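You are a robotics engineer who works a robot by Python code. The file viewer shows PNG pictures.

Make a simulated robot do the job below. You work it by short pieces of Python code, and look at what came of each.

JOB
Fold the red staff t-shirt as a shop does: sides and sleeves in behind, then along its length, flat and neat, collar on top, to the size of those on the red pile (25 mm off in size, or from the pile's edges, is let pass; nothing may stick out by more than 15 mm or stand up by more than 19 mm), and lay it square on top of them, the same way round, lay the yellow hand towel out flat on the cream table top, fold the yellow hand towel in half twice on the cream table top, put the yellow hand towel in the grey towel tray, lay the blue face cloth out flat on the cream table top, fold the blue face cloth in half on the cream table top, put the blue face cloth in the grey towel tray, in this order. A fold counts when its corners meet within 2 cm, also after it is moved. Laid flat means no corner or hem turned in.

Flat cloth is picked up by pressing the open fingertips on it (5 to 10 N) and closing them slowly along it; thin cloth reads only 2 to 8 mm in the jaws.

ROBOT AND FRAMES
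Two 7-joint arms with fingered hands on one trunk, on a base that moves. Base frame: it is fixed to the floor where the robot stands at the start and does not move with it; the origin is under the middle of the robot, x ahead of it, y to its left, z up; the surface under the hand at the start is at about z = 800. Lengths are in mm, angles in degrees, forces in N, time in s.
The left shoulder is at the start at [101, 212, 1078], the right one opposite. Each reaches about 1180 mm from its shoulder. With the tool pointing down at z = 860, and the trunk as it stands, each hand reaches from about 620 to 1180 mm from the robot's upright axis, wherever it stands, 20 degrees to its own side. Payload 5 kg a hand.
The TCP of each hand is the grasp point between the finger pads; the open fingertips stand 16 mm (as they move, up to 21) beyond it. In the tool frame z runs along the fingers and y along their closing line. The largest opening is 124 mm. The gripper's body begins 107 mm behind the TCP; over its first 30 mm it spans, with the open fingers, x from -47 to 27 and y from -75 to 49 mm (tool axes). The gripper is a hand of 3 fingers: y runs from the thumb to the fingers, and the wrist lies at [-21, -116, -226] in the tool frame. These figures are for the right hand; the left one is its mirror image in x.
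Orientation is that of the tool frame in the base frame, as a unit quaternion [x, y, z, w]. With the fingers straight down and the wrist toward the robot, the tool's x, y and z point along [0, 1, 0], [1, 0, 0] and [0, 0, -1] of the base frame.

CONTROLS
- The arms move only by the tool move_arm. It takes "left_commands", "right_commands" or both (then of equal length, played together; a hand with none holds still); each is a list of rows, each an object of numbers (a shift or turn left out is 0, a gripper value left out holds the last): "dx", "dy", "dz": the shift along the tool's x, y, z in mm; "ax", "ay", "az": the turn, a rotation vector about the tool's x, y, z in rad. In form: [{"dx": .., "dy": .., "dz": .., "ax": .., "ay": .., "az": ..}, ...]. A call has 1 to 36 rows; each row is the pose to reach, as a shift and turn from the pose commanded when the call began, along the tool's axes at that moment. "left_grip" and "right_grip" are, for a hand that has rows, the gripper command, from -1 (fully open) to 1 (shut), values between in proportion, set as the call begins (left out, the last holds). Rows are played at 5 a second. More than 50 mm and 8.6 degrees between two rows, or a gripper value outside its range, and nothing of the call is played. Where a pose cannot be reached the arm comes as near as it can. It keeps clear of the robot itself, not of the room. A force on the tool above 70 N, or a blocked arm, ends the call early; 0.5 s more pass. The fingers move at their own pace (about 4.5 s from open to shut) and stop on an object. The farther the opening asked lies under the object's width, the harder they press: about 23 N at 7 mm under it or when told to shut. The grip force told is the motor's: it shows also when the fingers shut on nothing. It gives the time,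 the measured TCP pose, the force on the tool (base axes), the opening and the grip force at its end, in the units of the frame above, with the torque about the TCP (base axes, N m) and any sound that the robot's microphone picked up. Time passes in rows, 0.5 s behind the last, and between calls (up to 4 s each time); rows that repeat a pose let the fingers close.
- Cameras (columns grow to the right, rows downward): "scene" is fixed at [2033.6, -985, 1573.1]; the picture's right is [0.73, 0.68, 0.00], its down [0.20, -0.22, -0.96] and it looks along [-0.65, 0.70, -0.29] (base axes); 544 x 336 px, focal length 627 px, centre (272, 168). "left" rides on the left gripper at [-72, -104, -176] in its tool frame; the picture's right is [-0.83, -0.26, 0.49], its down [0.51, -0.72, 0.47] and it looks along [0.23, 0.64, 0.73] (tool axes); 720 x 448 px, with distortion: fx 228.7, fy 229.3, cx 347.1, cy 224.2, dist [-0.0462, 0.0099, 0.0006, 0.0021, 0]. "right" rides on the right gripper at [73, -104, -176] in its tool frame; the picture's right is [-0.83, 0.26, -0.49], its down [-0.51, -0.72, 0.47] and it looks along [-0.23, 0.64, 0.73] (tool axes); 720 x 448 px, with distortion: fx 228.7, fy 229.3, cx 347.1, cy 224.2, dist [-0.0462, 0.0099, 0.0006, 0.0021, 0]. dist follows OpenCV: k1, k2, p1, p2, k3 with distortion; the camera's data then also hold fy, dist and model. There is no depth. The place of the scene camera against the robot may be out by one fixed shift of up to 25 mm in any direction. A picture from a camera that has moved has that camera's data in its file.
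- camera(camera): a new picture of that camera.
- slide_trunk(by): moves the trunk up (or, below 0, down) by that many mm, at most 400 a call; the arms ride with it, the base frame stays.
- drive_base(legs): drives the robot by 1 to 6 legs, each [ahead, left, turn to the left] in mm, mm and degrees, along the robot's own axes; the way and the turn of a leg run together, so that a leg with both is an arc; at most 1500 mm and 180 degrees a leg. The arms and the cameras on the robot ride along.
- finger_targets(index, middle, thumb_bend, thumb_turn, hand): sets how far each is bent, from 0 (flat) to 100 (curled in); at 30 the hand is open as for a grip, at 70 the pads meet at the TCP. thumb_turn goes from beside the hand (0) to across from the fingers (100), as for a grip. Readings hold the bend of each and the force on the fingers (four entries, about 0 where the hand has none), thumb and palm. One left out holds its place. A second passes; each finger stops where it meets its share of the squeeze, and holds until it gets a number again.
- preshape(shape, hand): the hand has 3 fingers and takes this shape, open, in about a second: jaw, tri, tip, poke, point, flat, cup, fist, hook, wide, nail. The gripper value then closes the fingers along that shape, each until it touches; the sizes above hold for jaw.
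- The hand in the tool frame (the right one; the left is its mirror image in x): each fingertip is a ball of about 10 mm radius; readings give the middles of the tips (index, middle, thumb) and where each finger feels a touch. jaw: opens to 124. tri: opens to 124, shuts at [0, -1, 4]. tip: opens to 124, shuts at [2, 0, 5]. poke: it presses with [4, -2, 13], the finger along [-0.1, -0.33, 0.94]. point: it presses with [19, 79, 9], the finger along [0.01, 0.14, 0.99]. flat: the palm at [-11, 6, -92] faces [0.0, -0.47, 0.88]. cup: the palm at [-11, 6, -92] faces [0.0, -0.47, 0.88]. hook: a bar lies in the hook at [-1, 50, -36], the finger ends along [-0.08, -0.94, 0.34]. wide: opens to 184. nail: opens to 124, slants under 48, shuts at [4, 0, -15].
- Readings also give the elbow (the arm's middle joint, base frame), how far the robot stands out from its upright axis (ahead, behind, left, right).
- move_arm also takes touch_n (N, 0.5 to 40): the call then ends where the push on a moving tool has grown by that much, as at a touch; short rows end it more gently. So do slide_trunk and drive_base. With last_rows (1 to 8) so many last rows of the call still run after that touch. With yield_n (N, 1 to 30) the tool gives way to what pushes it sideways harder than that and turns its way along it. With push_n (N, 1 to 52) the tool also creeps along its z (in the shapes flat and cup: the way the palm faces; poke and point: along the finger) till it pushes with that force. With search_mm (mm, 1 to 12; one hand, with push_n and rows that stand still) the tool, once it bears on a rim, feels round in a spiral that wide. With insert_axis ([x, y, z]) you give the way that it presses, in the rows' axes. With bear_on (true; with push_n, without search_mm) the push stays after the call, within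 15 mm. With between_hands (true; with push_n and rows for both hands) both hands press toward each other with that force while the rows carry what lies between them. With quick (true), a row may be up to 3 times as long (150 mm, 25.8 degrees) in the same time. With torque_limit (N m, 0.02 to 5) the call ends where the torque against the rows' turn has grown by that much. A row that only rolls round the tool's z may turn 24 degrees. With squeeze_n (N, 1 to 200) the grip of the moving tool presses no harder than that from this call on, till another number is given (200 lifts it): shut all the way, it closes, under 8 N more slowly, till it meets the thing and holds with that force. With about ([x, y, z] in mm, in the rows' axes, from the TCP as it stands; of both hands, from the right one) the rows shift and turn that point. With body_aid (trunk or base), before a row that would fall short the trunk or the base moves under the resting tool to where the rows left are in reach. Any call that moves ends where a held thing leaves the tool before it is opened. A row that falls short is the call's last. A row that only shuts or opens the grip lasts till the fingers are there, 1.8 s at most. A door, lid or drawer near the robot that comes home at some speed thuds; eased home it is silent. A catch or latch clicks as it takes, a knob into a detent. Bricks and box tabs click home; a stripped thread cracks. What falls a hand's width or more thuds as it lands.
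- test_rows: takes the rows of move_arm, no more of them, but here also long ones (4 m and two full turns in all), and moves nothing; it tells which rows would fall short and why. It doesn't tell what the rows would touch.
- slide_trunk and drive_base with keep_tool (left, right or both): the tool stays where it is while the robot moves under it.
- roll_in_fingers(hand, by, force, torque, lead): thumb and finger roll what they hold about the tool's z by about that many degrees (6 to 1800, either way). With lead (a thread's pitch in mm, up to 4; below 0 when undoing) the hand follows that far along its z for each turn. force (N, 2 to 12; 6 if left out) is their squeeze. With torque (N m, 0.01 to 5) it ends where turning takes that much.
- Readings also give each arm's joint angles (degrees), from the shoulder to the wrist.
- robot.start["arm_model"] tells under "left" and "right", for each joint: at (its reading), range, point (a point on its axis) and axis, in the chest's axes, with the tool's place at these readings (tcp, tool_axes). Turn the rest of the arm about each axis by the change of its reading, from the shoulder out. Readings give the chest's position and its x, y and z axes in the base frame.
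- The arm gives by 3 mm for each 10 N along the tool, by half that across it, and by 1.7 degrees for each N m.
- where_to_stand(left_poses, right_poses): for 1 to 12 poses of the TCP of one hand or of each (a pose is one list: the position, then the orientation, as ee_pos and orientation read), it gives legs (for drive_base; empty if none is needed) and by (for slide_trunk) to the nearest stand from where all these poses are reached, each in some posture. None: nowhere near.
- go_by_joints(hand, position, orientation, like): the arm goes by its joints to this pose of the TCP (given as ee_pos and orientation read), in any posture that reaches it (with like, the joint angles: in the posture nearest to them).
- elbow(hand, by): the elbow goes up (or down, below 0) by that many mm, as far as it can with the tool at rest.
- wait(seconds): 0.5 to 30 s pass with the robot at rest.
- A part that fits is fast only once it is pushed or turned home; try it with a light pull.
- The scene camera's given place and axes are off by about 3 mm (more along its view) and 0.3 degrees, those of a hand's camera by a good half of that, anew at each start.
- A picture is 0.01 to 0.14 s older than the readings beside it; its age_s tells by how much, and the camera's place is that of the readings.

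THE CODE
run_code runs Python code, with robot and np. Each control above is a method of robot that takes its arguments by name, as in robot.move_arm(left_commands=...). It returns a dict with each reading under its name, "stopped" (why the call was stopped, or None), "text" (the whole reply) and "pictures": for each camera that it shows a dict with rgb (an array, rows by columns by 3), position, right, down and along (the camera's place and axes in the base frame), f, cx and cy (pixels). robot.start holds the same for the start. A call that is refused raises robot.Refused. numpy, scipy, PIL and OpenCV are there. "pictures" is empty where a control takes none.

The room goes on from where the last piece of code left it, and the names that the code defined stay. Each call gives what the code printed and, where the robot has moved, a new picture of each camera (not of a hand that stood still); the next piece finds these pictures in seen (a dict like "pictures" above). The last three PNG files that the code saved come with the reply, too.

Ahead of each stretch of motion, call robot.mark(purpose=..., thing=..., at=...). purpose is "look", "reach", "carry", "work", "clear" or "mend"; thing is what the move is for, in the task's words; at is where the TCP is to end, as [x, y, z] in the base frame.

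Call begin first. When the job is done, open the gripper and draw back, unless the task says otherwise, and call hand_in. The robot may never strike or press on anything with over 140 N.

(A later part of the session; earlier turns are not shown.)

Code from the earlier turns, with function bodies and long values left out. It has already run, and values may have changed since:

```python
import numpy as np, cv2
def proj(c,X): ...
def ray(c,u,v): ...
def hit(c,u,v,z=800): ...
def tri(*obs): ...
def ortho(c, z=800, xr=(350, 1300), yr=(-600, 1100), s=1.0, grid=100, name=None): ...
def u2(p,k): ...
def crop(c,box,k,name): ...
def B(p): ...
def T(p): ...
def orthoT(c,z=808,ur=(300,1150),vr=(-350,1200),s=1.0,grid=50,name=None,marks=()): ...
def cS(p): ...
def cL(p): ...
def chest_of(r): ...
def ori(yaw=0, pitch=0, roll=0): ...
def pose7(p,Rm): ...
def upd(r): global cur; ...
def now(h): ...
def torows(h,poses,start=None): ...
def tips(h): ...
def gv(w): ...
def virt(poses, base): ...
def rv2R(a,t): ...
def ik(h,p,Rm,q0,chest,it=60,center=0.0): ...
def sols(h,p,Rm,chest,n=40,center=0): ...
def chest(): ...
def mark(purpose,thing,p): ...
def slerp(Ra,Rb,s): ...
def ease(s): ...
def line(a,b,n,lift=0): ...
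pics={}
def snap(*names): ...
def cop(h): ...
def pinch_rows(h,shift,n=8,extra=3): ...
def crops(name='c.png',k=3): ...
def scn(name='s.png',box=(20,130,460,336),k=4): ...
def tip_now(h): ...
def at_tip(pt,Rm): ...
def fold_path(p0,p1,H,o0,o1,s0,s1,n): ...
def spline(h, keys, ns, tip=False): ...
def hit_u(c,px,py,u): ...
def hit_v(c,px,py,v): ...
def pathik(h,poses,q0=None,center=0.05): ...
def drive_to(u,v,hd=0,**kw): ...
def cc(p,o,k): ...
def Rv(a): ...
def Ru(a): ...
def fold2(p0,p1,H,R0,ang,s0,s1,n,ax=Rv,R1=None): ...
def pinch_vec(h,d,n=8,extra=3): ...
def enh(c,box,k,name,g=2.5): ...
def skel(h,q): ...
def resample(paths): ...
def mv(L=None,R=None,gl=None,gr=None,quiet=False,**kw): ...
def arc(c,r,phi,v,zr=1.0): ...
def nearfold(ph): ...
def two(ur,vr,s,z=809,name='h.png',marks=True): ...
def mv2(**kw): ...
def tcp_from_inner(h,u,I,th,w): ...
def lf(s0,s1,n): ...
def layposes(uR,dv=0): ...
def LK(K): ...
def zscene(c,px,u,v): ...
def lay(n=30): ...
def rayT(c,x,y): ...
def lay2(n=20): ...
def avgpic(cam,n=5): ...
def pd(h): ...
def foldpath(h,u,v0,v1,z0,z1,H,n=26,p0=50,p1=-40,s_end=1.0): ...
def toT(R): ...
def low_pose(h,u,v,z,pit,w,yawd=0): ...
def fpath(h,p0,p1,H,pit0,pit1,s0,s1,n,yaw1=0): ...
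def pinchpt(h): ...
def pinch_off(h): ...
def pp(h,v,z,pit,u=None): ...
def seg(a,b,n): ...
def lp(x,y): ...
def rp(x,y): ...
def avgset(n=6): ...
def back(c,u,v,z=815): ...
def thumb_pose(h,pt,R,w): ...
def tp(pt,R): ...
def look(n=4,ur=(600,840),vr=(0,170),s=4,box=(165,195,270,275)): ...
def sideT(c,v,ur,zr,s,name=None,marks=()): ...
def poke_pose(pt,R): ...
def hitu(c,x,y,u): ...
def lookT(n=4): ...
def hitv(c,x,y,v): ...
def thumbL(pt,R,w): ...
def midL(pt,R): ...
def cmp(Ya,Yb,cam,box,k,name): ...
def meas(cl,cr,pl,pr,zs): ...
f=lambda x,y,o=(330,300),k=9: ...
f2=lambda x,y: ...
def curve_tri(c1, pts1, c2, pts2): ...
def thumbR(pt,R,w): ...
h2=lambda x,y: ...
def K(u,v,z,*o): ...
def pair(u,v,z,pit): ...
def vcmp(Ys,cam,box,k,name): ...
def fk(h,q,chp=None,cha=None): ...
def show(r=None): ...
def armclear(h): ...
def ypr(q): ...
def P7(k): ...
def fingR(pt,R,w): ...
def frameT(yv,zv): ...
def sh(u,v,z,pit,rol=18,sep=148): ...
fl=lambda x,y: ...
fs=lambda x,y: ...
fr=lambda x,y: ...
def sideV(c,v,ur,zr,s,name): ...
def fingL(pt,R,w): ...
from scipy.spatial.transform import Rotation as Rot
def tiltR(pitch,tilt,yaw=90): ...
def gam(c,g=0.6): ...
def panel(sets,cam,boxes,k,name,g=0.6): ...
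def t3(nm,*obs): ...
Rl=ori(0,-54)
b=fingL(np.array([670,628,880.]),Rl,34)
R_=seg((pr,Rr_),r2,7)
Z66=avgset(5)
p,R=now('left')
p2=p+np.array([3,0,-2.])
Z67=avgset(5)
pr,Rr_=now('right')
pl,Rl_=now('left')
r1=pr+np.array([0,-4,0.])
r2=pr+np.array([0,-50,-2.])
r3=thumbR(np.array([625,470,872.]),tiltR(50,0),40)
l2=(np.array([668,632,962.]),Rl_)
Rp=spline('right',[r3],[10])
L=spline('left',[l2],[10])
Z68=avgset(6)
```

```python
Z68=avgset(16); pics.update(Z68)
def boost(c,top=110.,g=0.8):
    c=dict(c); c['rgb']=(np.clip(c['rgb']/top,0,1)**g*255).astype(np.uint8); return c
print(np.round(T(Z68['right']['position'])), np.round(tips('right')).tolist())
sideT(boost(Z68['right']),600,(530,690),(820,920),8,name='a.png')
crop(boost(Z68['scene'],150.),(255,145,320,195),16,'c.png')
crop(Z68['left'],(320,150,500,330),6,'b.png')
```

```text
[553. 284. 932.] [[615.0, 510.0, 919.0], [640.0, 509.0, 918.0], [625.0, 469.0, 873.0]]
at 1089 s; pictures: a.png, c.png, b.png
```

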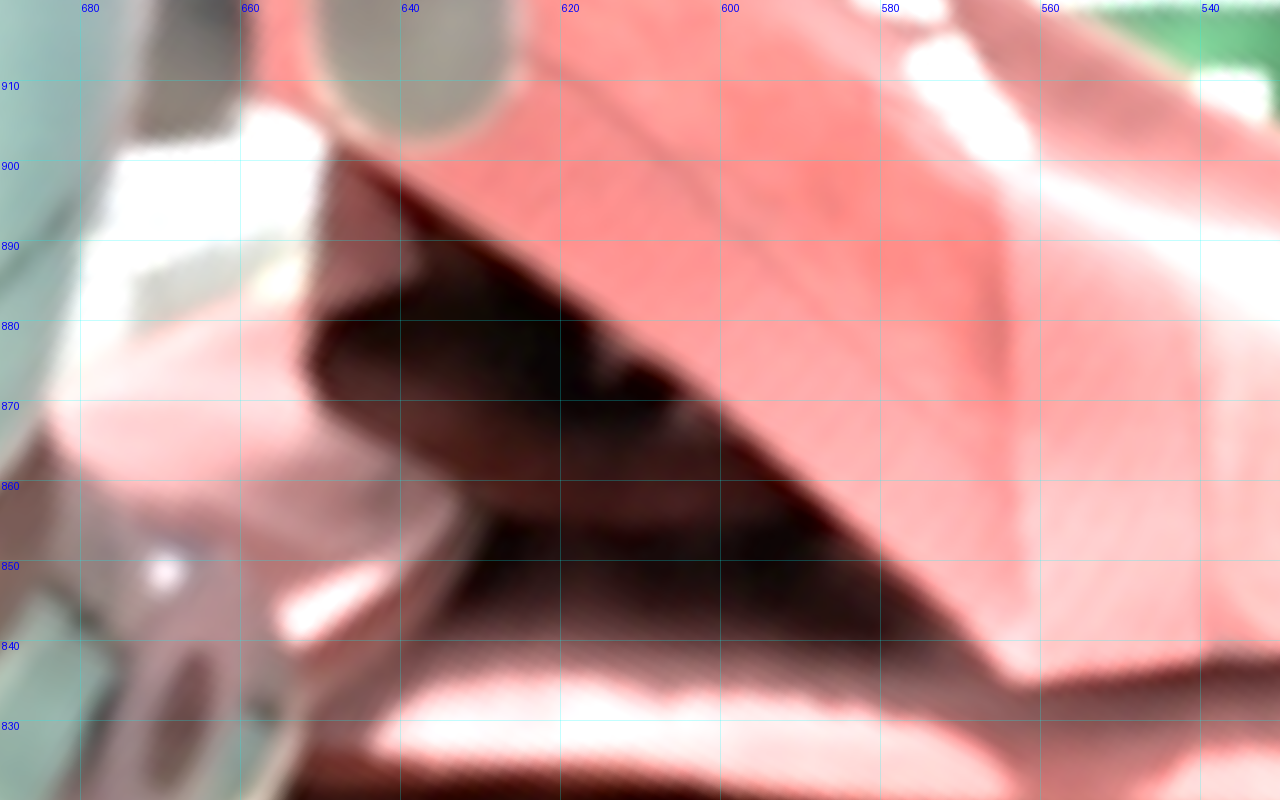

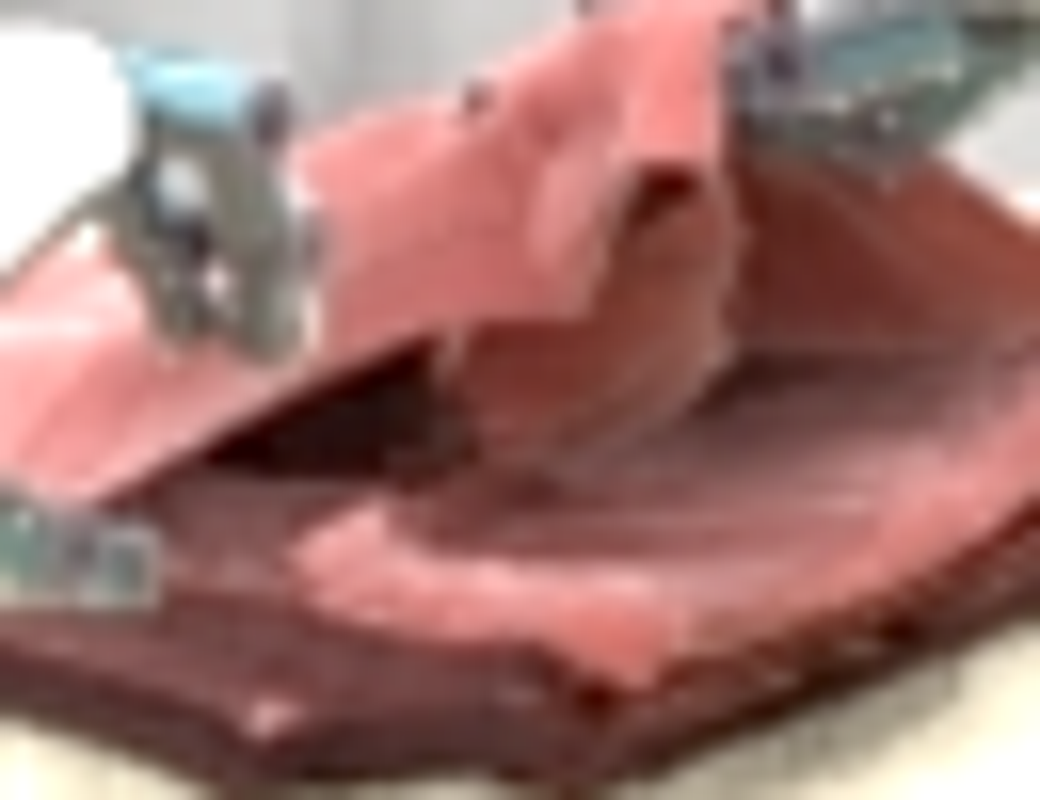

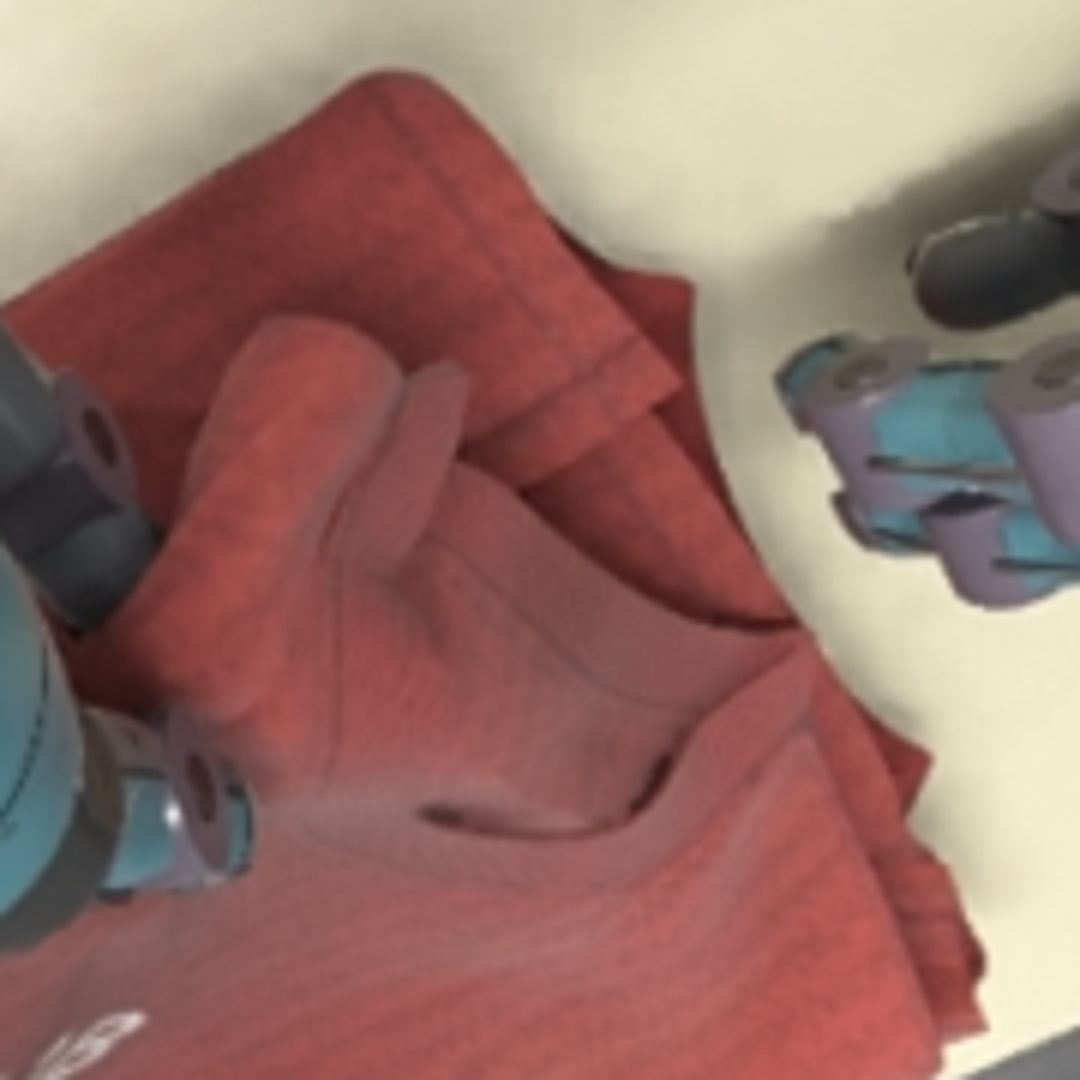

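```python
Rr=tiltR(54,22); W=72
a=thumbR(np.array([616,520,872.]),Rr,W); b=thumbR(np.array([615,585,871.]),Rr,W)
path=spline('right',[a],[7])+seg(a,b[0],8)
print(robot.test_rows(right_commands=torows('right',path))['text'][:30], np.round(b[0]+toT(Rr)@np.array([-21,-116,-226.])))
mark('mend','red staff t-shirt',b[0])
r=mv(R=path,gr=gv(W))
print(np.round(tips('right')).tolist(), armclear('right'))
Z69=avgset(10); pics.update(Z69)
sideT(gam(Z69['right'],0.5),600,(440,700),(820,980),5,name='a.png')
crop(gam(Z69['scene']),(245,135,335,200),13,'c.png')
crop(Z69['left'],(320,150,540,350),5,'b.png')
```

```text
every row is in reach
right fi [605. 358. 952.]
t 1092.1 stopped: None
  left [668.3 631.8 962.2] F [-0.3, 1.0, -1.3] w 0.0 g 13.8 q [84, 34, -73, 82, 84, -104, 47] elb [ 448.  944. 1187.]
  right [601.  609.2 908.5] F [0.4, -0.5, 0.1] w 70.9 g 0.0 q [44, 31, -52, 96, 132, -44, -112] elb [281.  58. 975.]
[[580.0, 641.0, 937.0], [604.0, 640.0, 946.0], [616.0, 585.0, 871.0]] [([281.0, 58.0], 915), ([395.0, 163.0], 895), ([460.0, 223.0], 890), ([515.0, 275.0], 894), ([606.0, 359.0], 897)]
at 1092 s; pictures: scene, right, a.png, c.png, b.png
```

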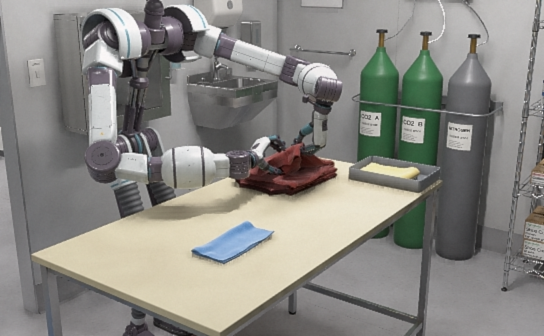

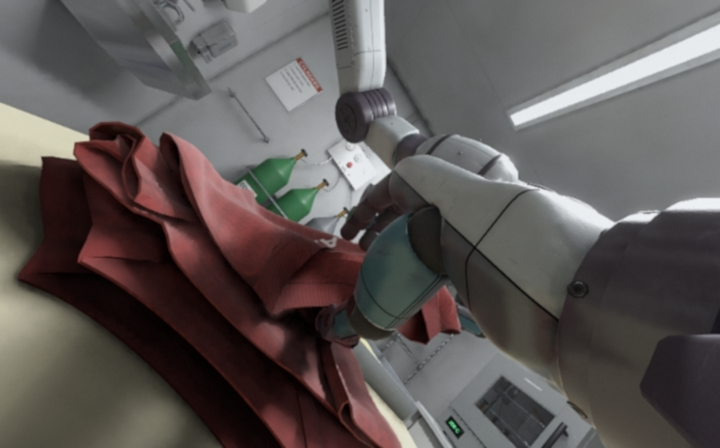

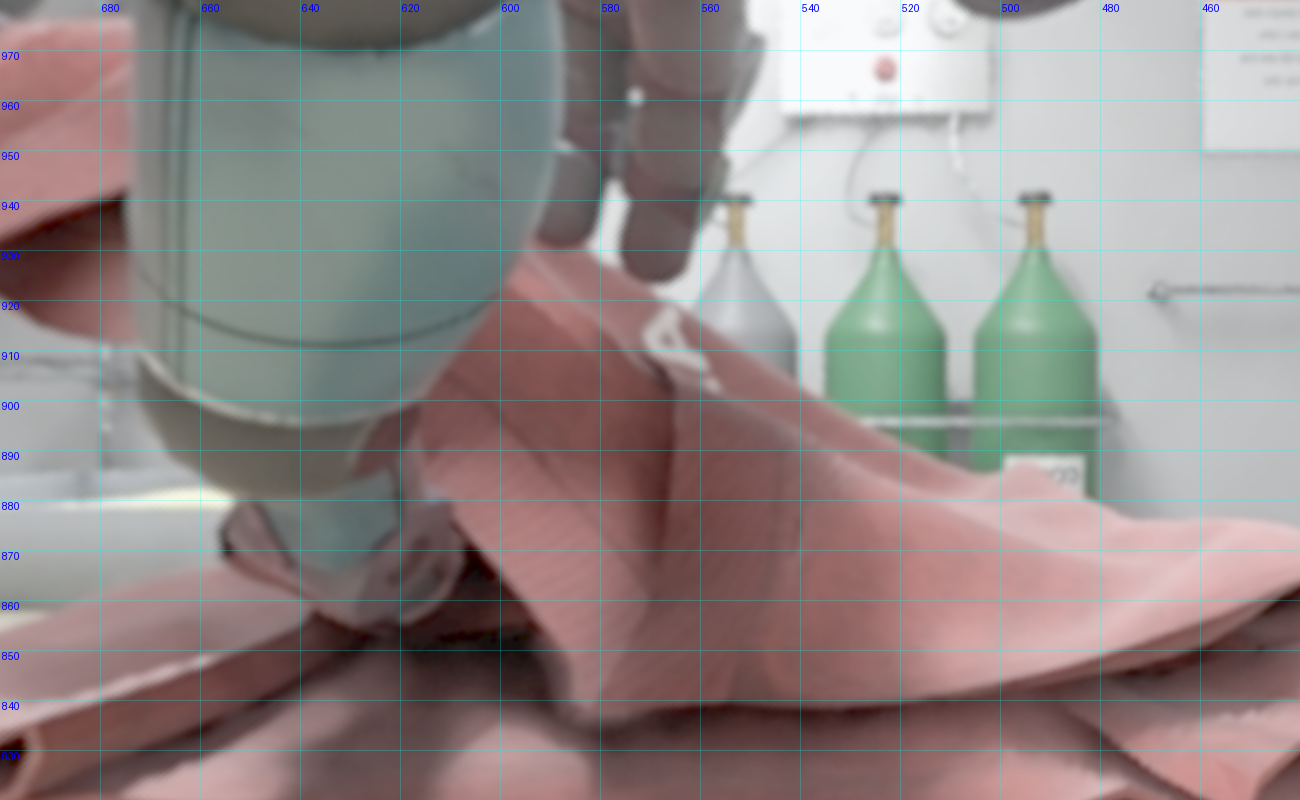

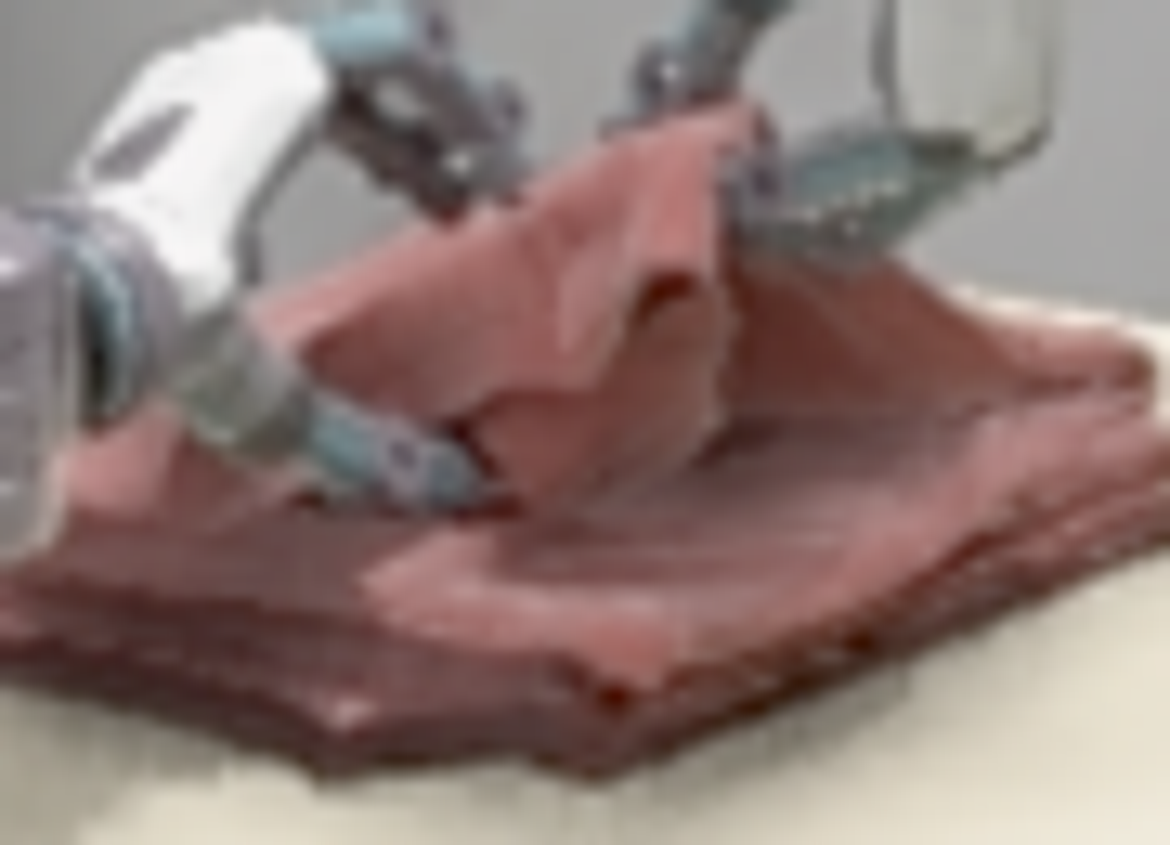

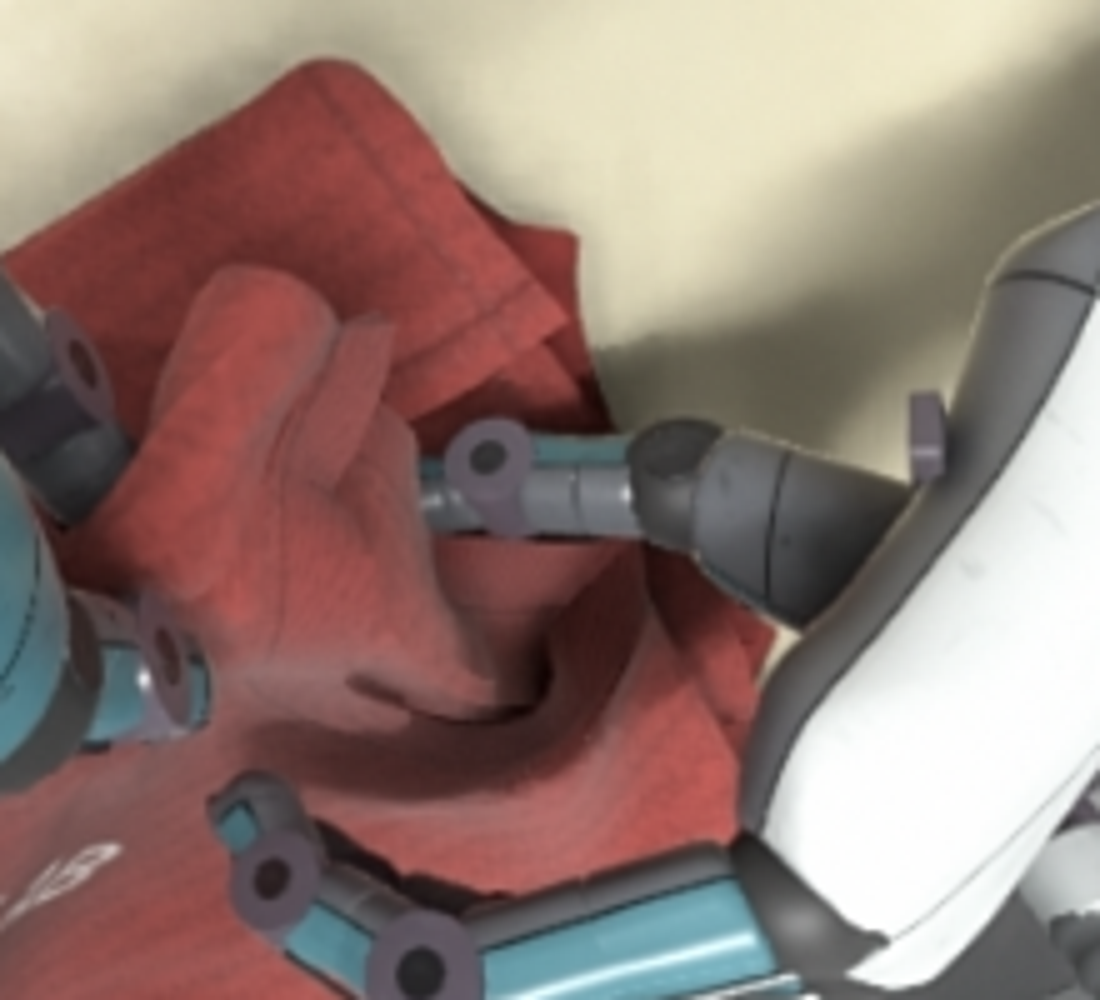

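```python
pl,Rl_=now('left'); pr,Rr_=now('right')
l2=pl+np.array([-16,4,28.]); r2=pr+np.array([-2,-12,-3.])
mark('mend','red staff t-shirt',r2)
mv2(L=seg((pl,Rl_),l2,6),R=seg((pr,Rr_),r2,4)+[(r2,Rr_)]*2)
Z70=avgset(10); pics.update(Z70)
print(np.round(tips('right')).tolist(), pd('left'))
sideT(gam(Z70['right'],0.45),600,(440,700),(820,980),5,name='a.png')
crop(gam(Z70['scene']),(245,135,335,200),13,'c.png')
crop(Z70['left'],(320,150,540,350),5,'b.png')
```

```text
t 1093.9 stopped: None
  left [652.3 635.3 990. ] F [-0.7, 1.1, -1.4] w 0.0 g 13.6 q [87, 36, -76, 86, 88, -103, 50] elb [ 445.  962. 1212.]
  right [598.7 597.  905.8] F [0.3, -0.4, 0.3] w 70.9 g 0.0 q [44, 32, -51, 96, 132, -45, -112] elb [275.  51. 975.]
[[577.0, 629.0, 935.0], [601.0, 628.0, 943.0], [614.0, 572.0, 868.0]] [20.8 23.1]
at 1096 s; pictures: scene, right, left, a.png, c.png, b.png
```

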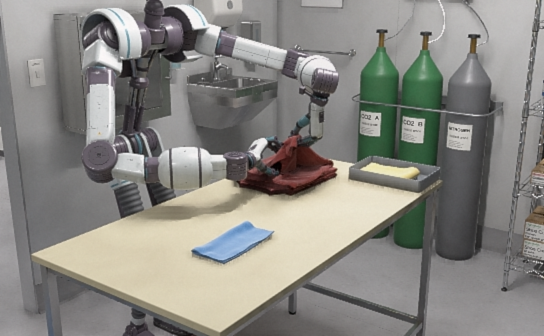

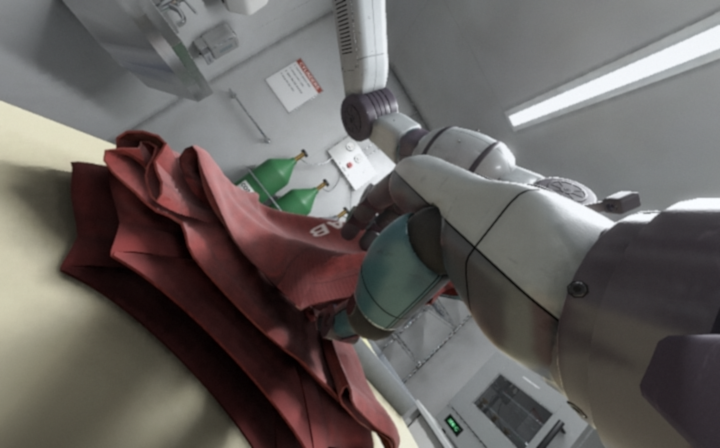

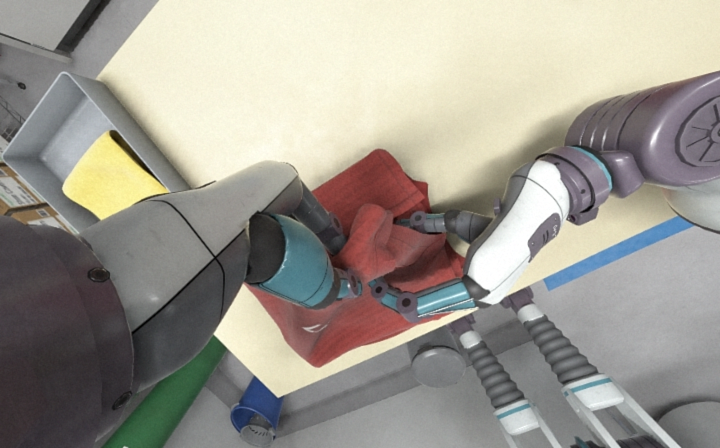

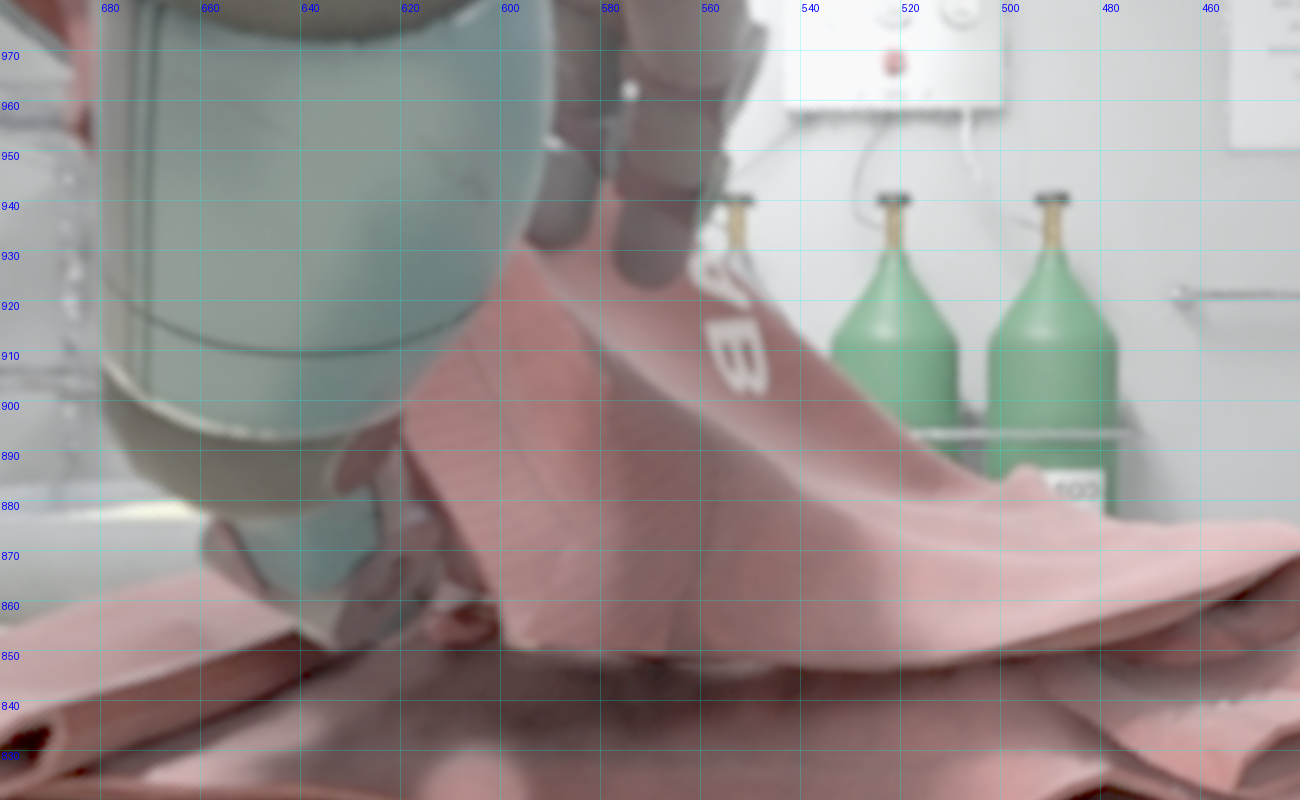

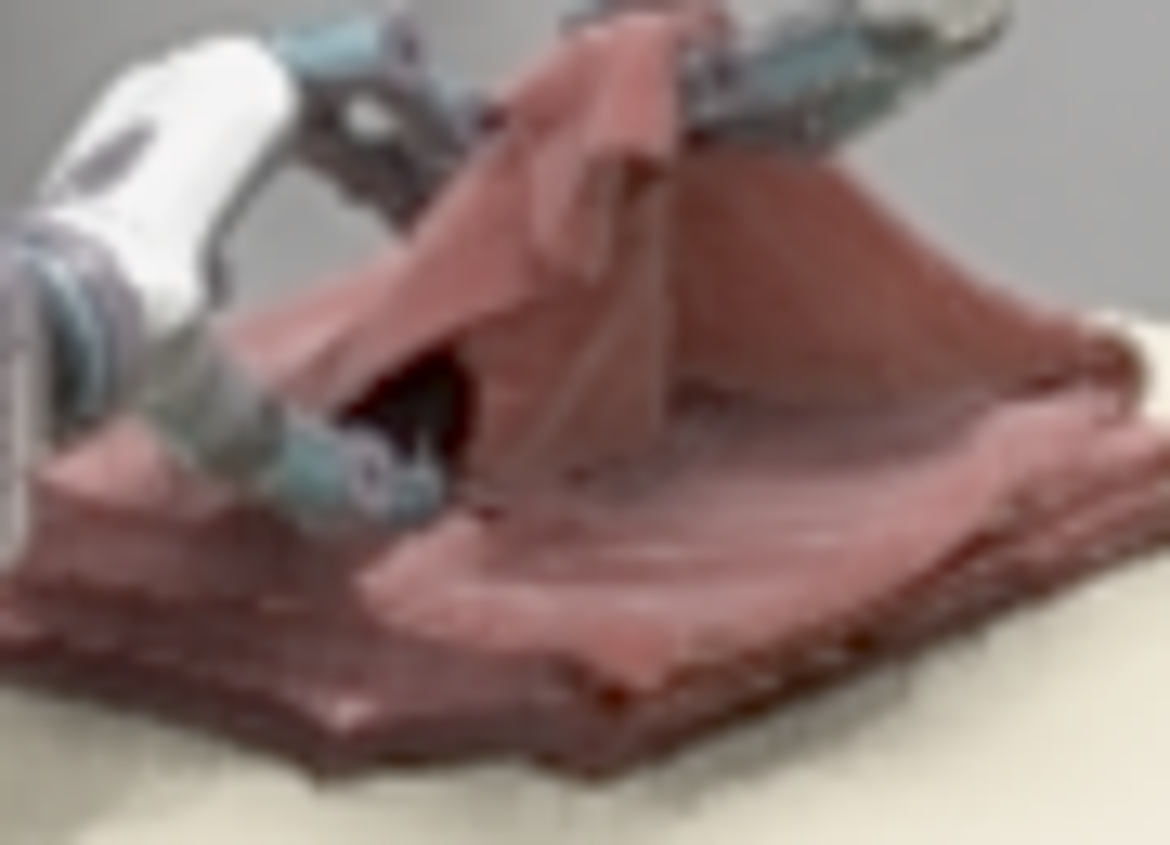

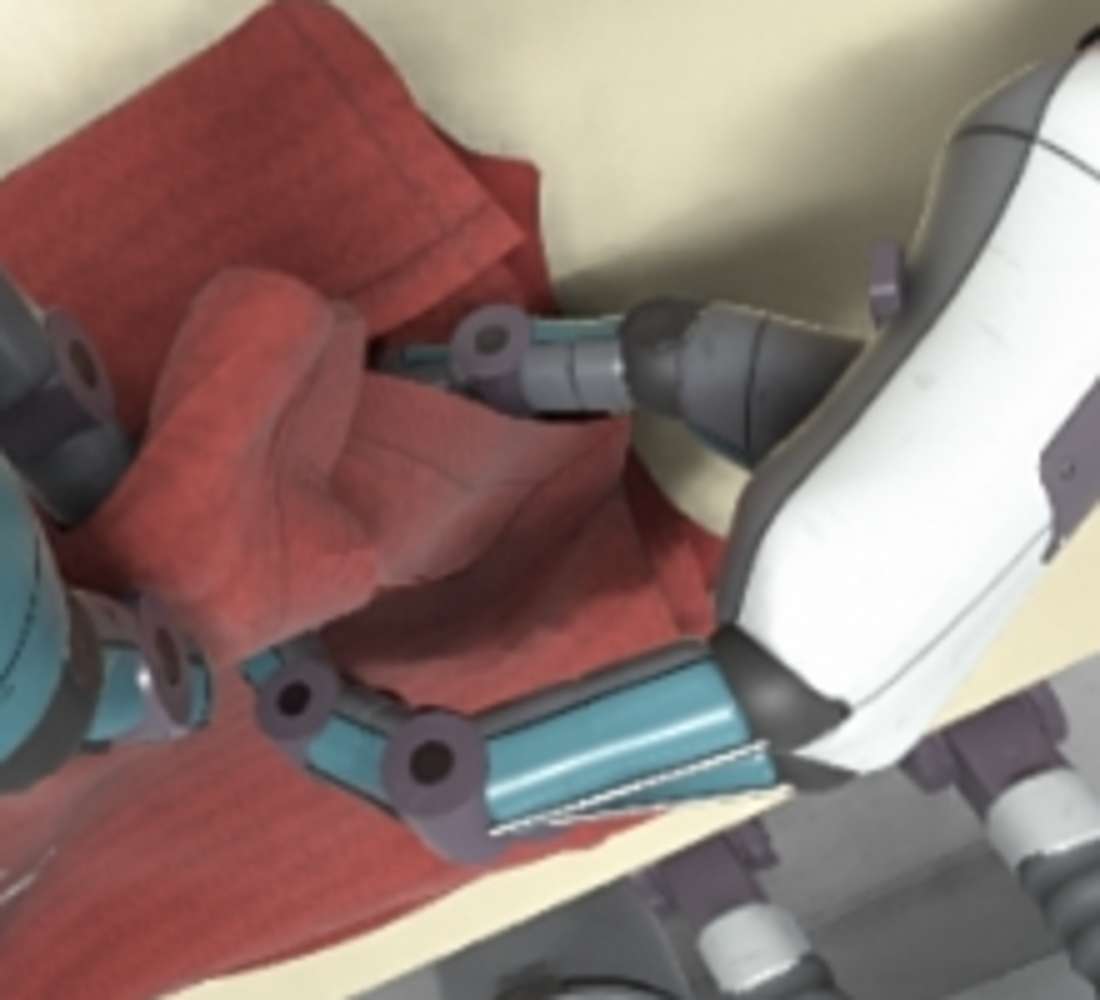

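```python
Rr=tiltR(58,22); W=118
t0=tips('right')[2]; R0=now('right')[1]
# open with the thumb tip kept still
ws=np.linspace(71,W,9)[1:]
from scipy.spatial.transform import Slerp
sl=Slerp([0,1],Rot.from_matrix([R0,Rr]))
P1=[thumbR(t0+np.array([0,0,1.]),sl((i+1)/8).as_matrix(),w) for i,w in enumerate(ws)]
a=P1[-1]; b=thumbR(np.array([609,610,869.]),Rr,W); c_=thumbR(np.array([602,638,868.]),Rr,W)
P2=seg(a,b[0],5)+seg(b,c_[0],4)
print(robot.test_rows(right_commands=torows('right',P1+P2))['text'][:30], np.round(c_[0]+toT(Rr)@np.array([-21,-116,-226.])))
mark('mend','red staff t-shirt',c_[0])
r=mv(R=P1+[a]+P2,gr=gv(W))
print(np.round(tips('right')).tolist(), armclear('right'))
Z71=avgset(10); pics.update(Z71)
sideT(gam(Z71['right'],0.45),600,(440,700),(820,980),5,name='a.png')
crop(gam(Z71['scene']),(245,135,335,200),13,'c.png')
crop(Z71['left'],(320,150,540,350),5,'b.png')
```

```text
every row is in reach
right fi [590. 418. 953.]
t 1101.6 stopped: None
  left [652.2 635.7 990. ] F [-0.4, 1.0, -1.3] w 0.0 g 13.9 q [87, 36, -76, 86, 88, -103, 50] elb [ 445.  962. 1212.]
  right [579.1 672.1 923.9] F [0.4, -0.3, 0.3] w 114.8 g 0.0 q [44, 26, -53, 96, 131, -42, -112] elb [287.  97. 956.]
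[[550.0, 712.0, 972.0], [573.0, 712.0, 981.0], [603.0, 639.0, 868.0]] [([287.0, 97.0], 896), ([393.0, 210.0], 883), ([454.0, 274.0], 882), ([505.0, 329.0], 889), ([590.0, 420.0], 897)]
at 1102 s; pictures: scene, right, a.png, c.png, b.png
```

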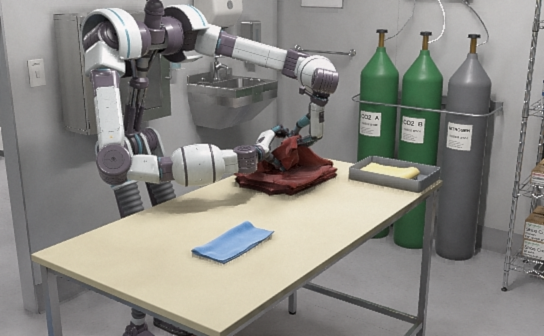

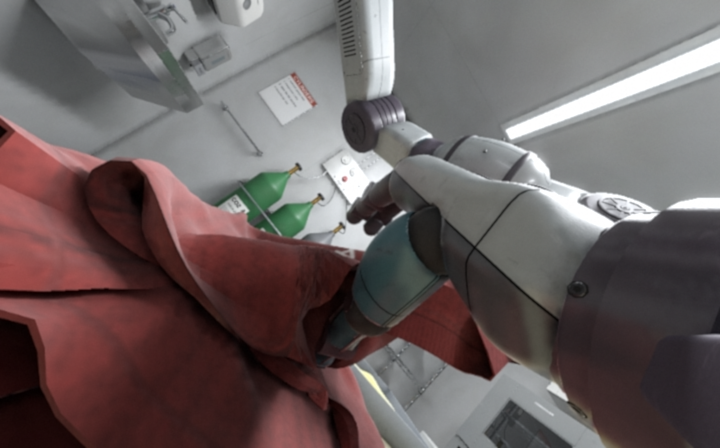

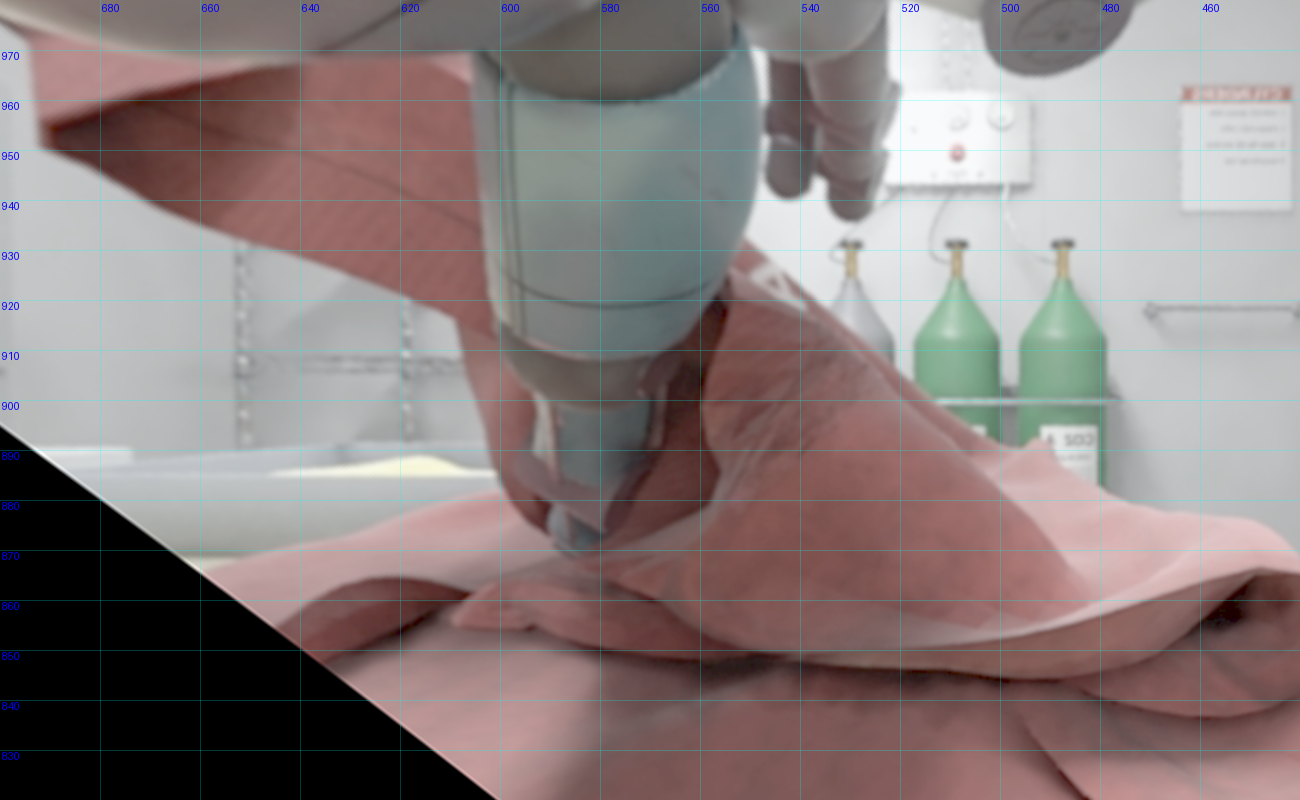

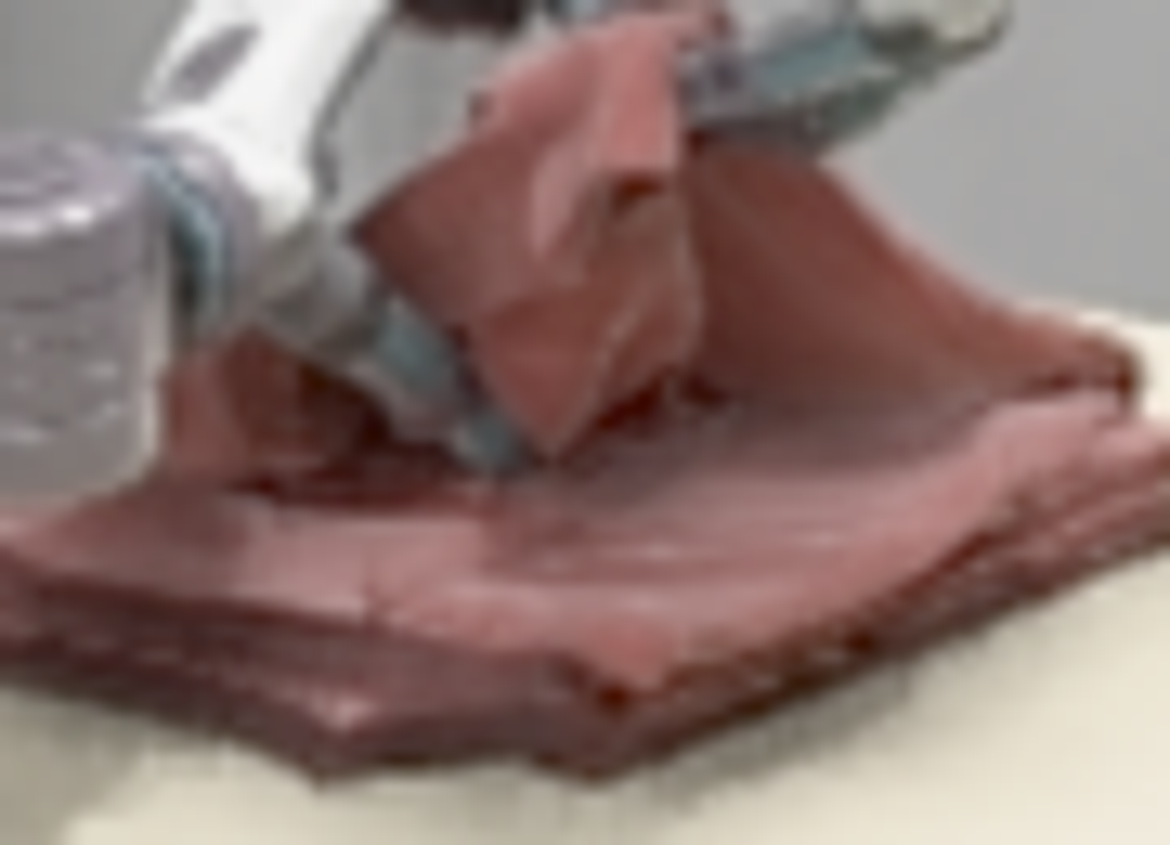

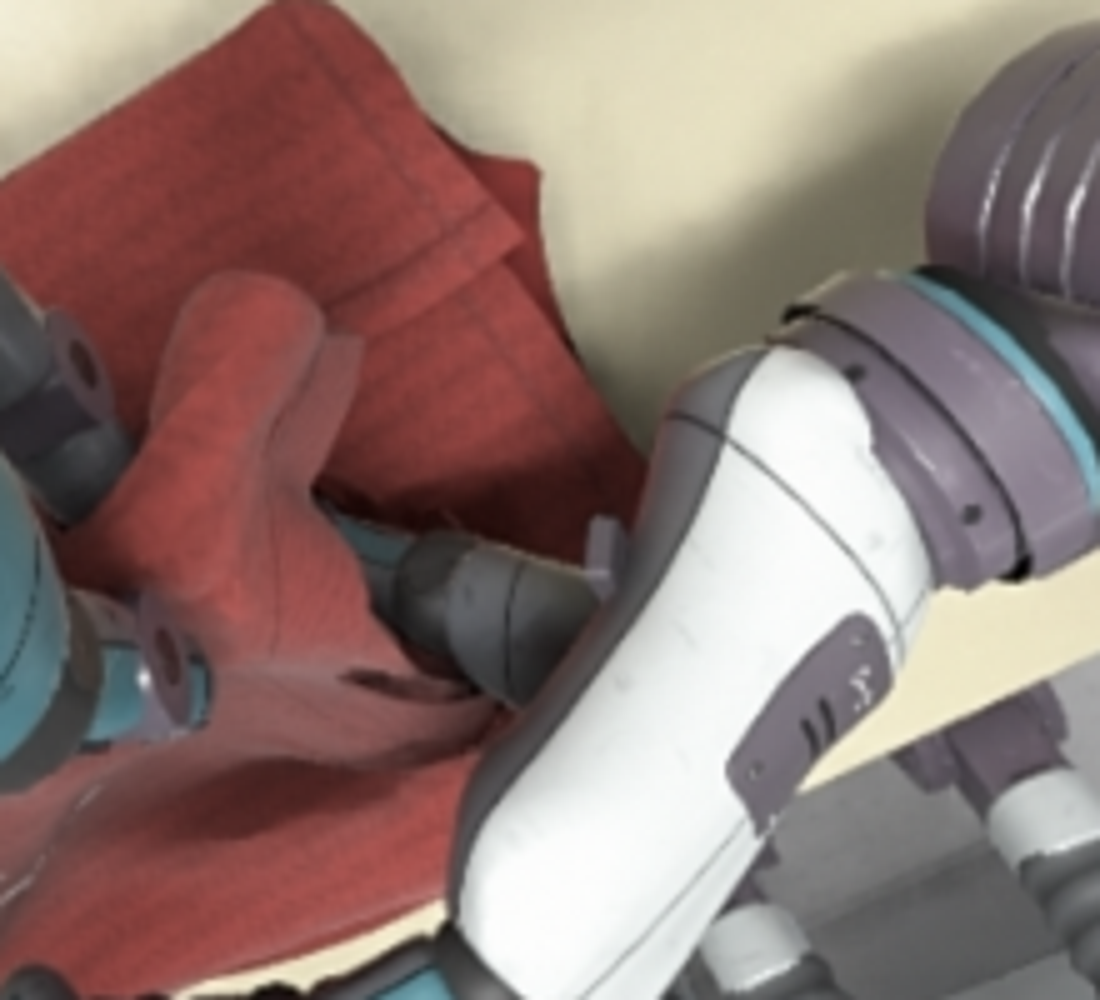

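```python
Z71=avgset(24); pics.update(Z71)
print(np.round(T(Z71['right']['position'])))
sideT(boost(Z71['right'],140.,0.8),635,(520,680),(830,930),8,name='a.png')
crop(boost(Z71['right'],140.,0.8),(200,250,400,440),6,'b.png')
```

```text
[509. 468. 902.]
at 1102 s; pictures: a.png, b.png
```

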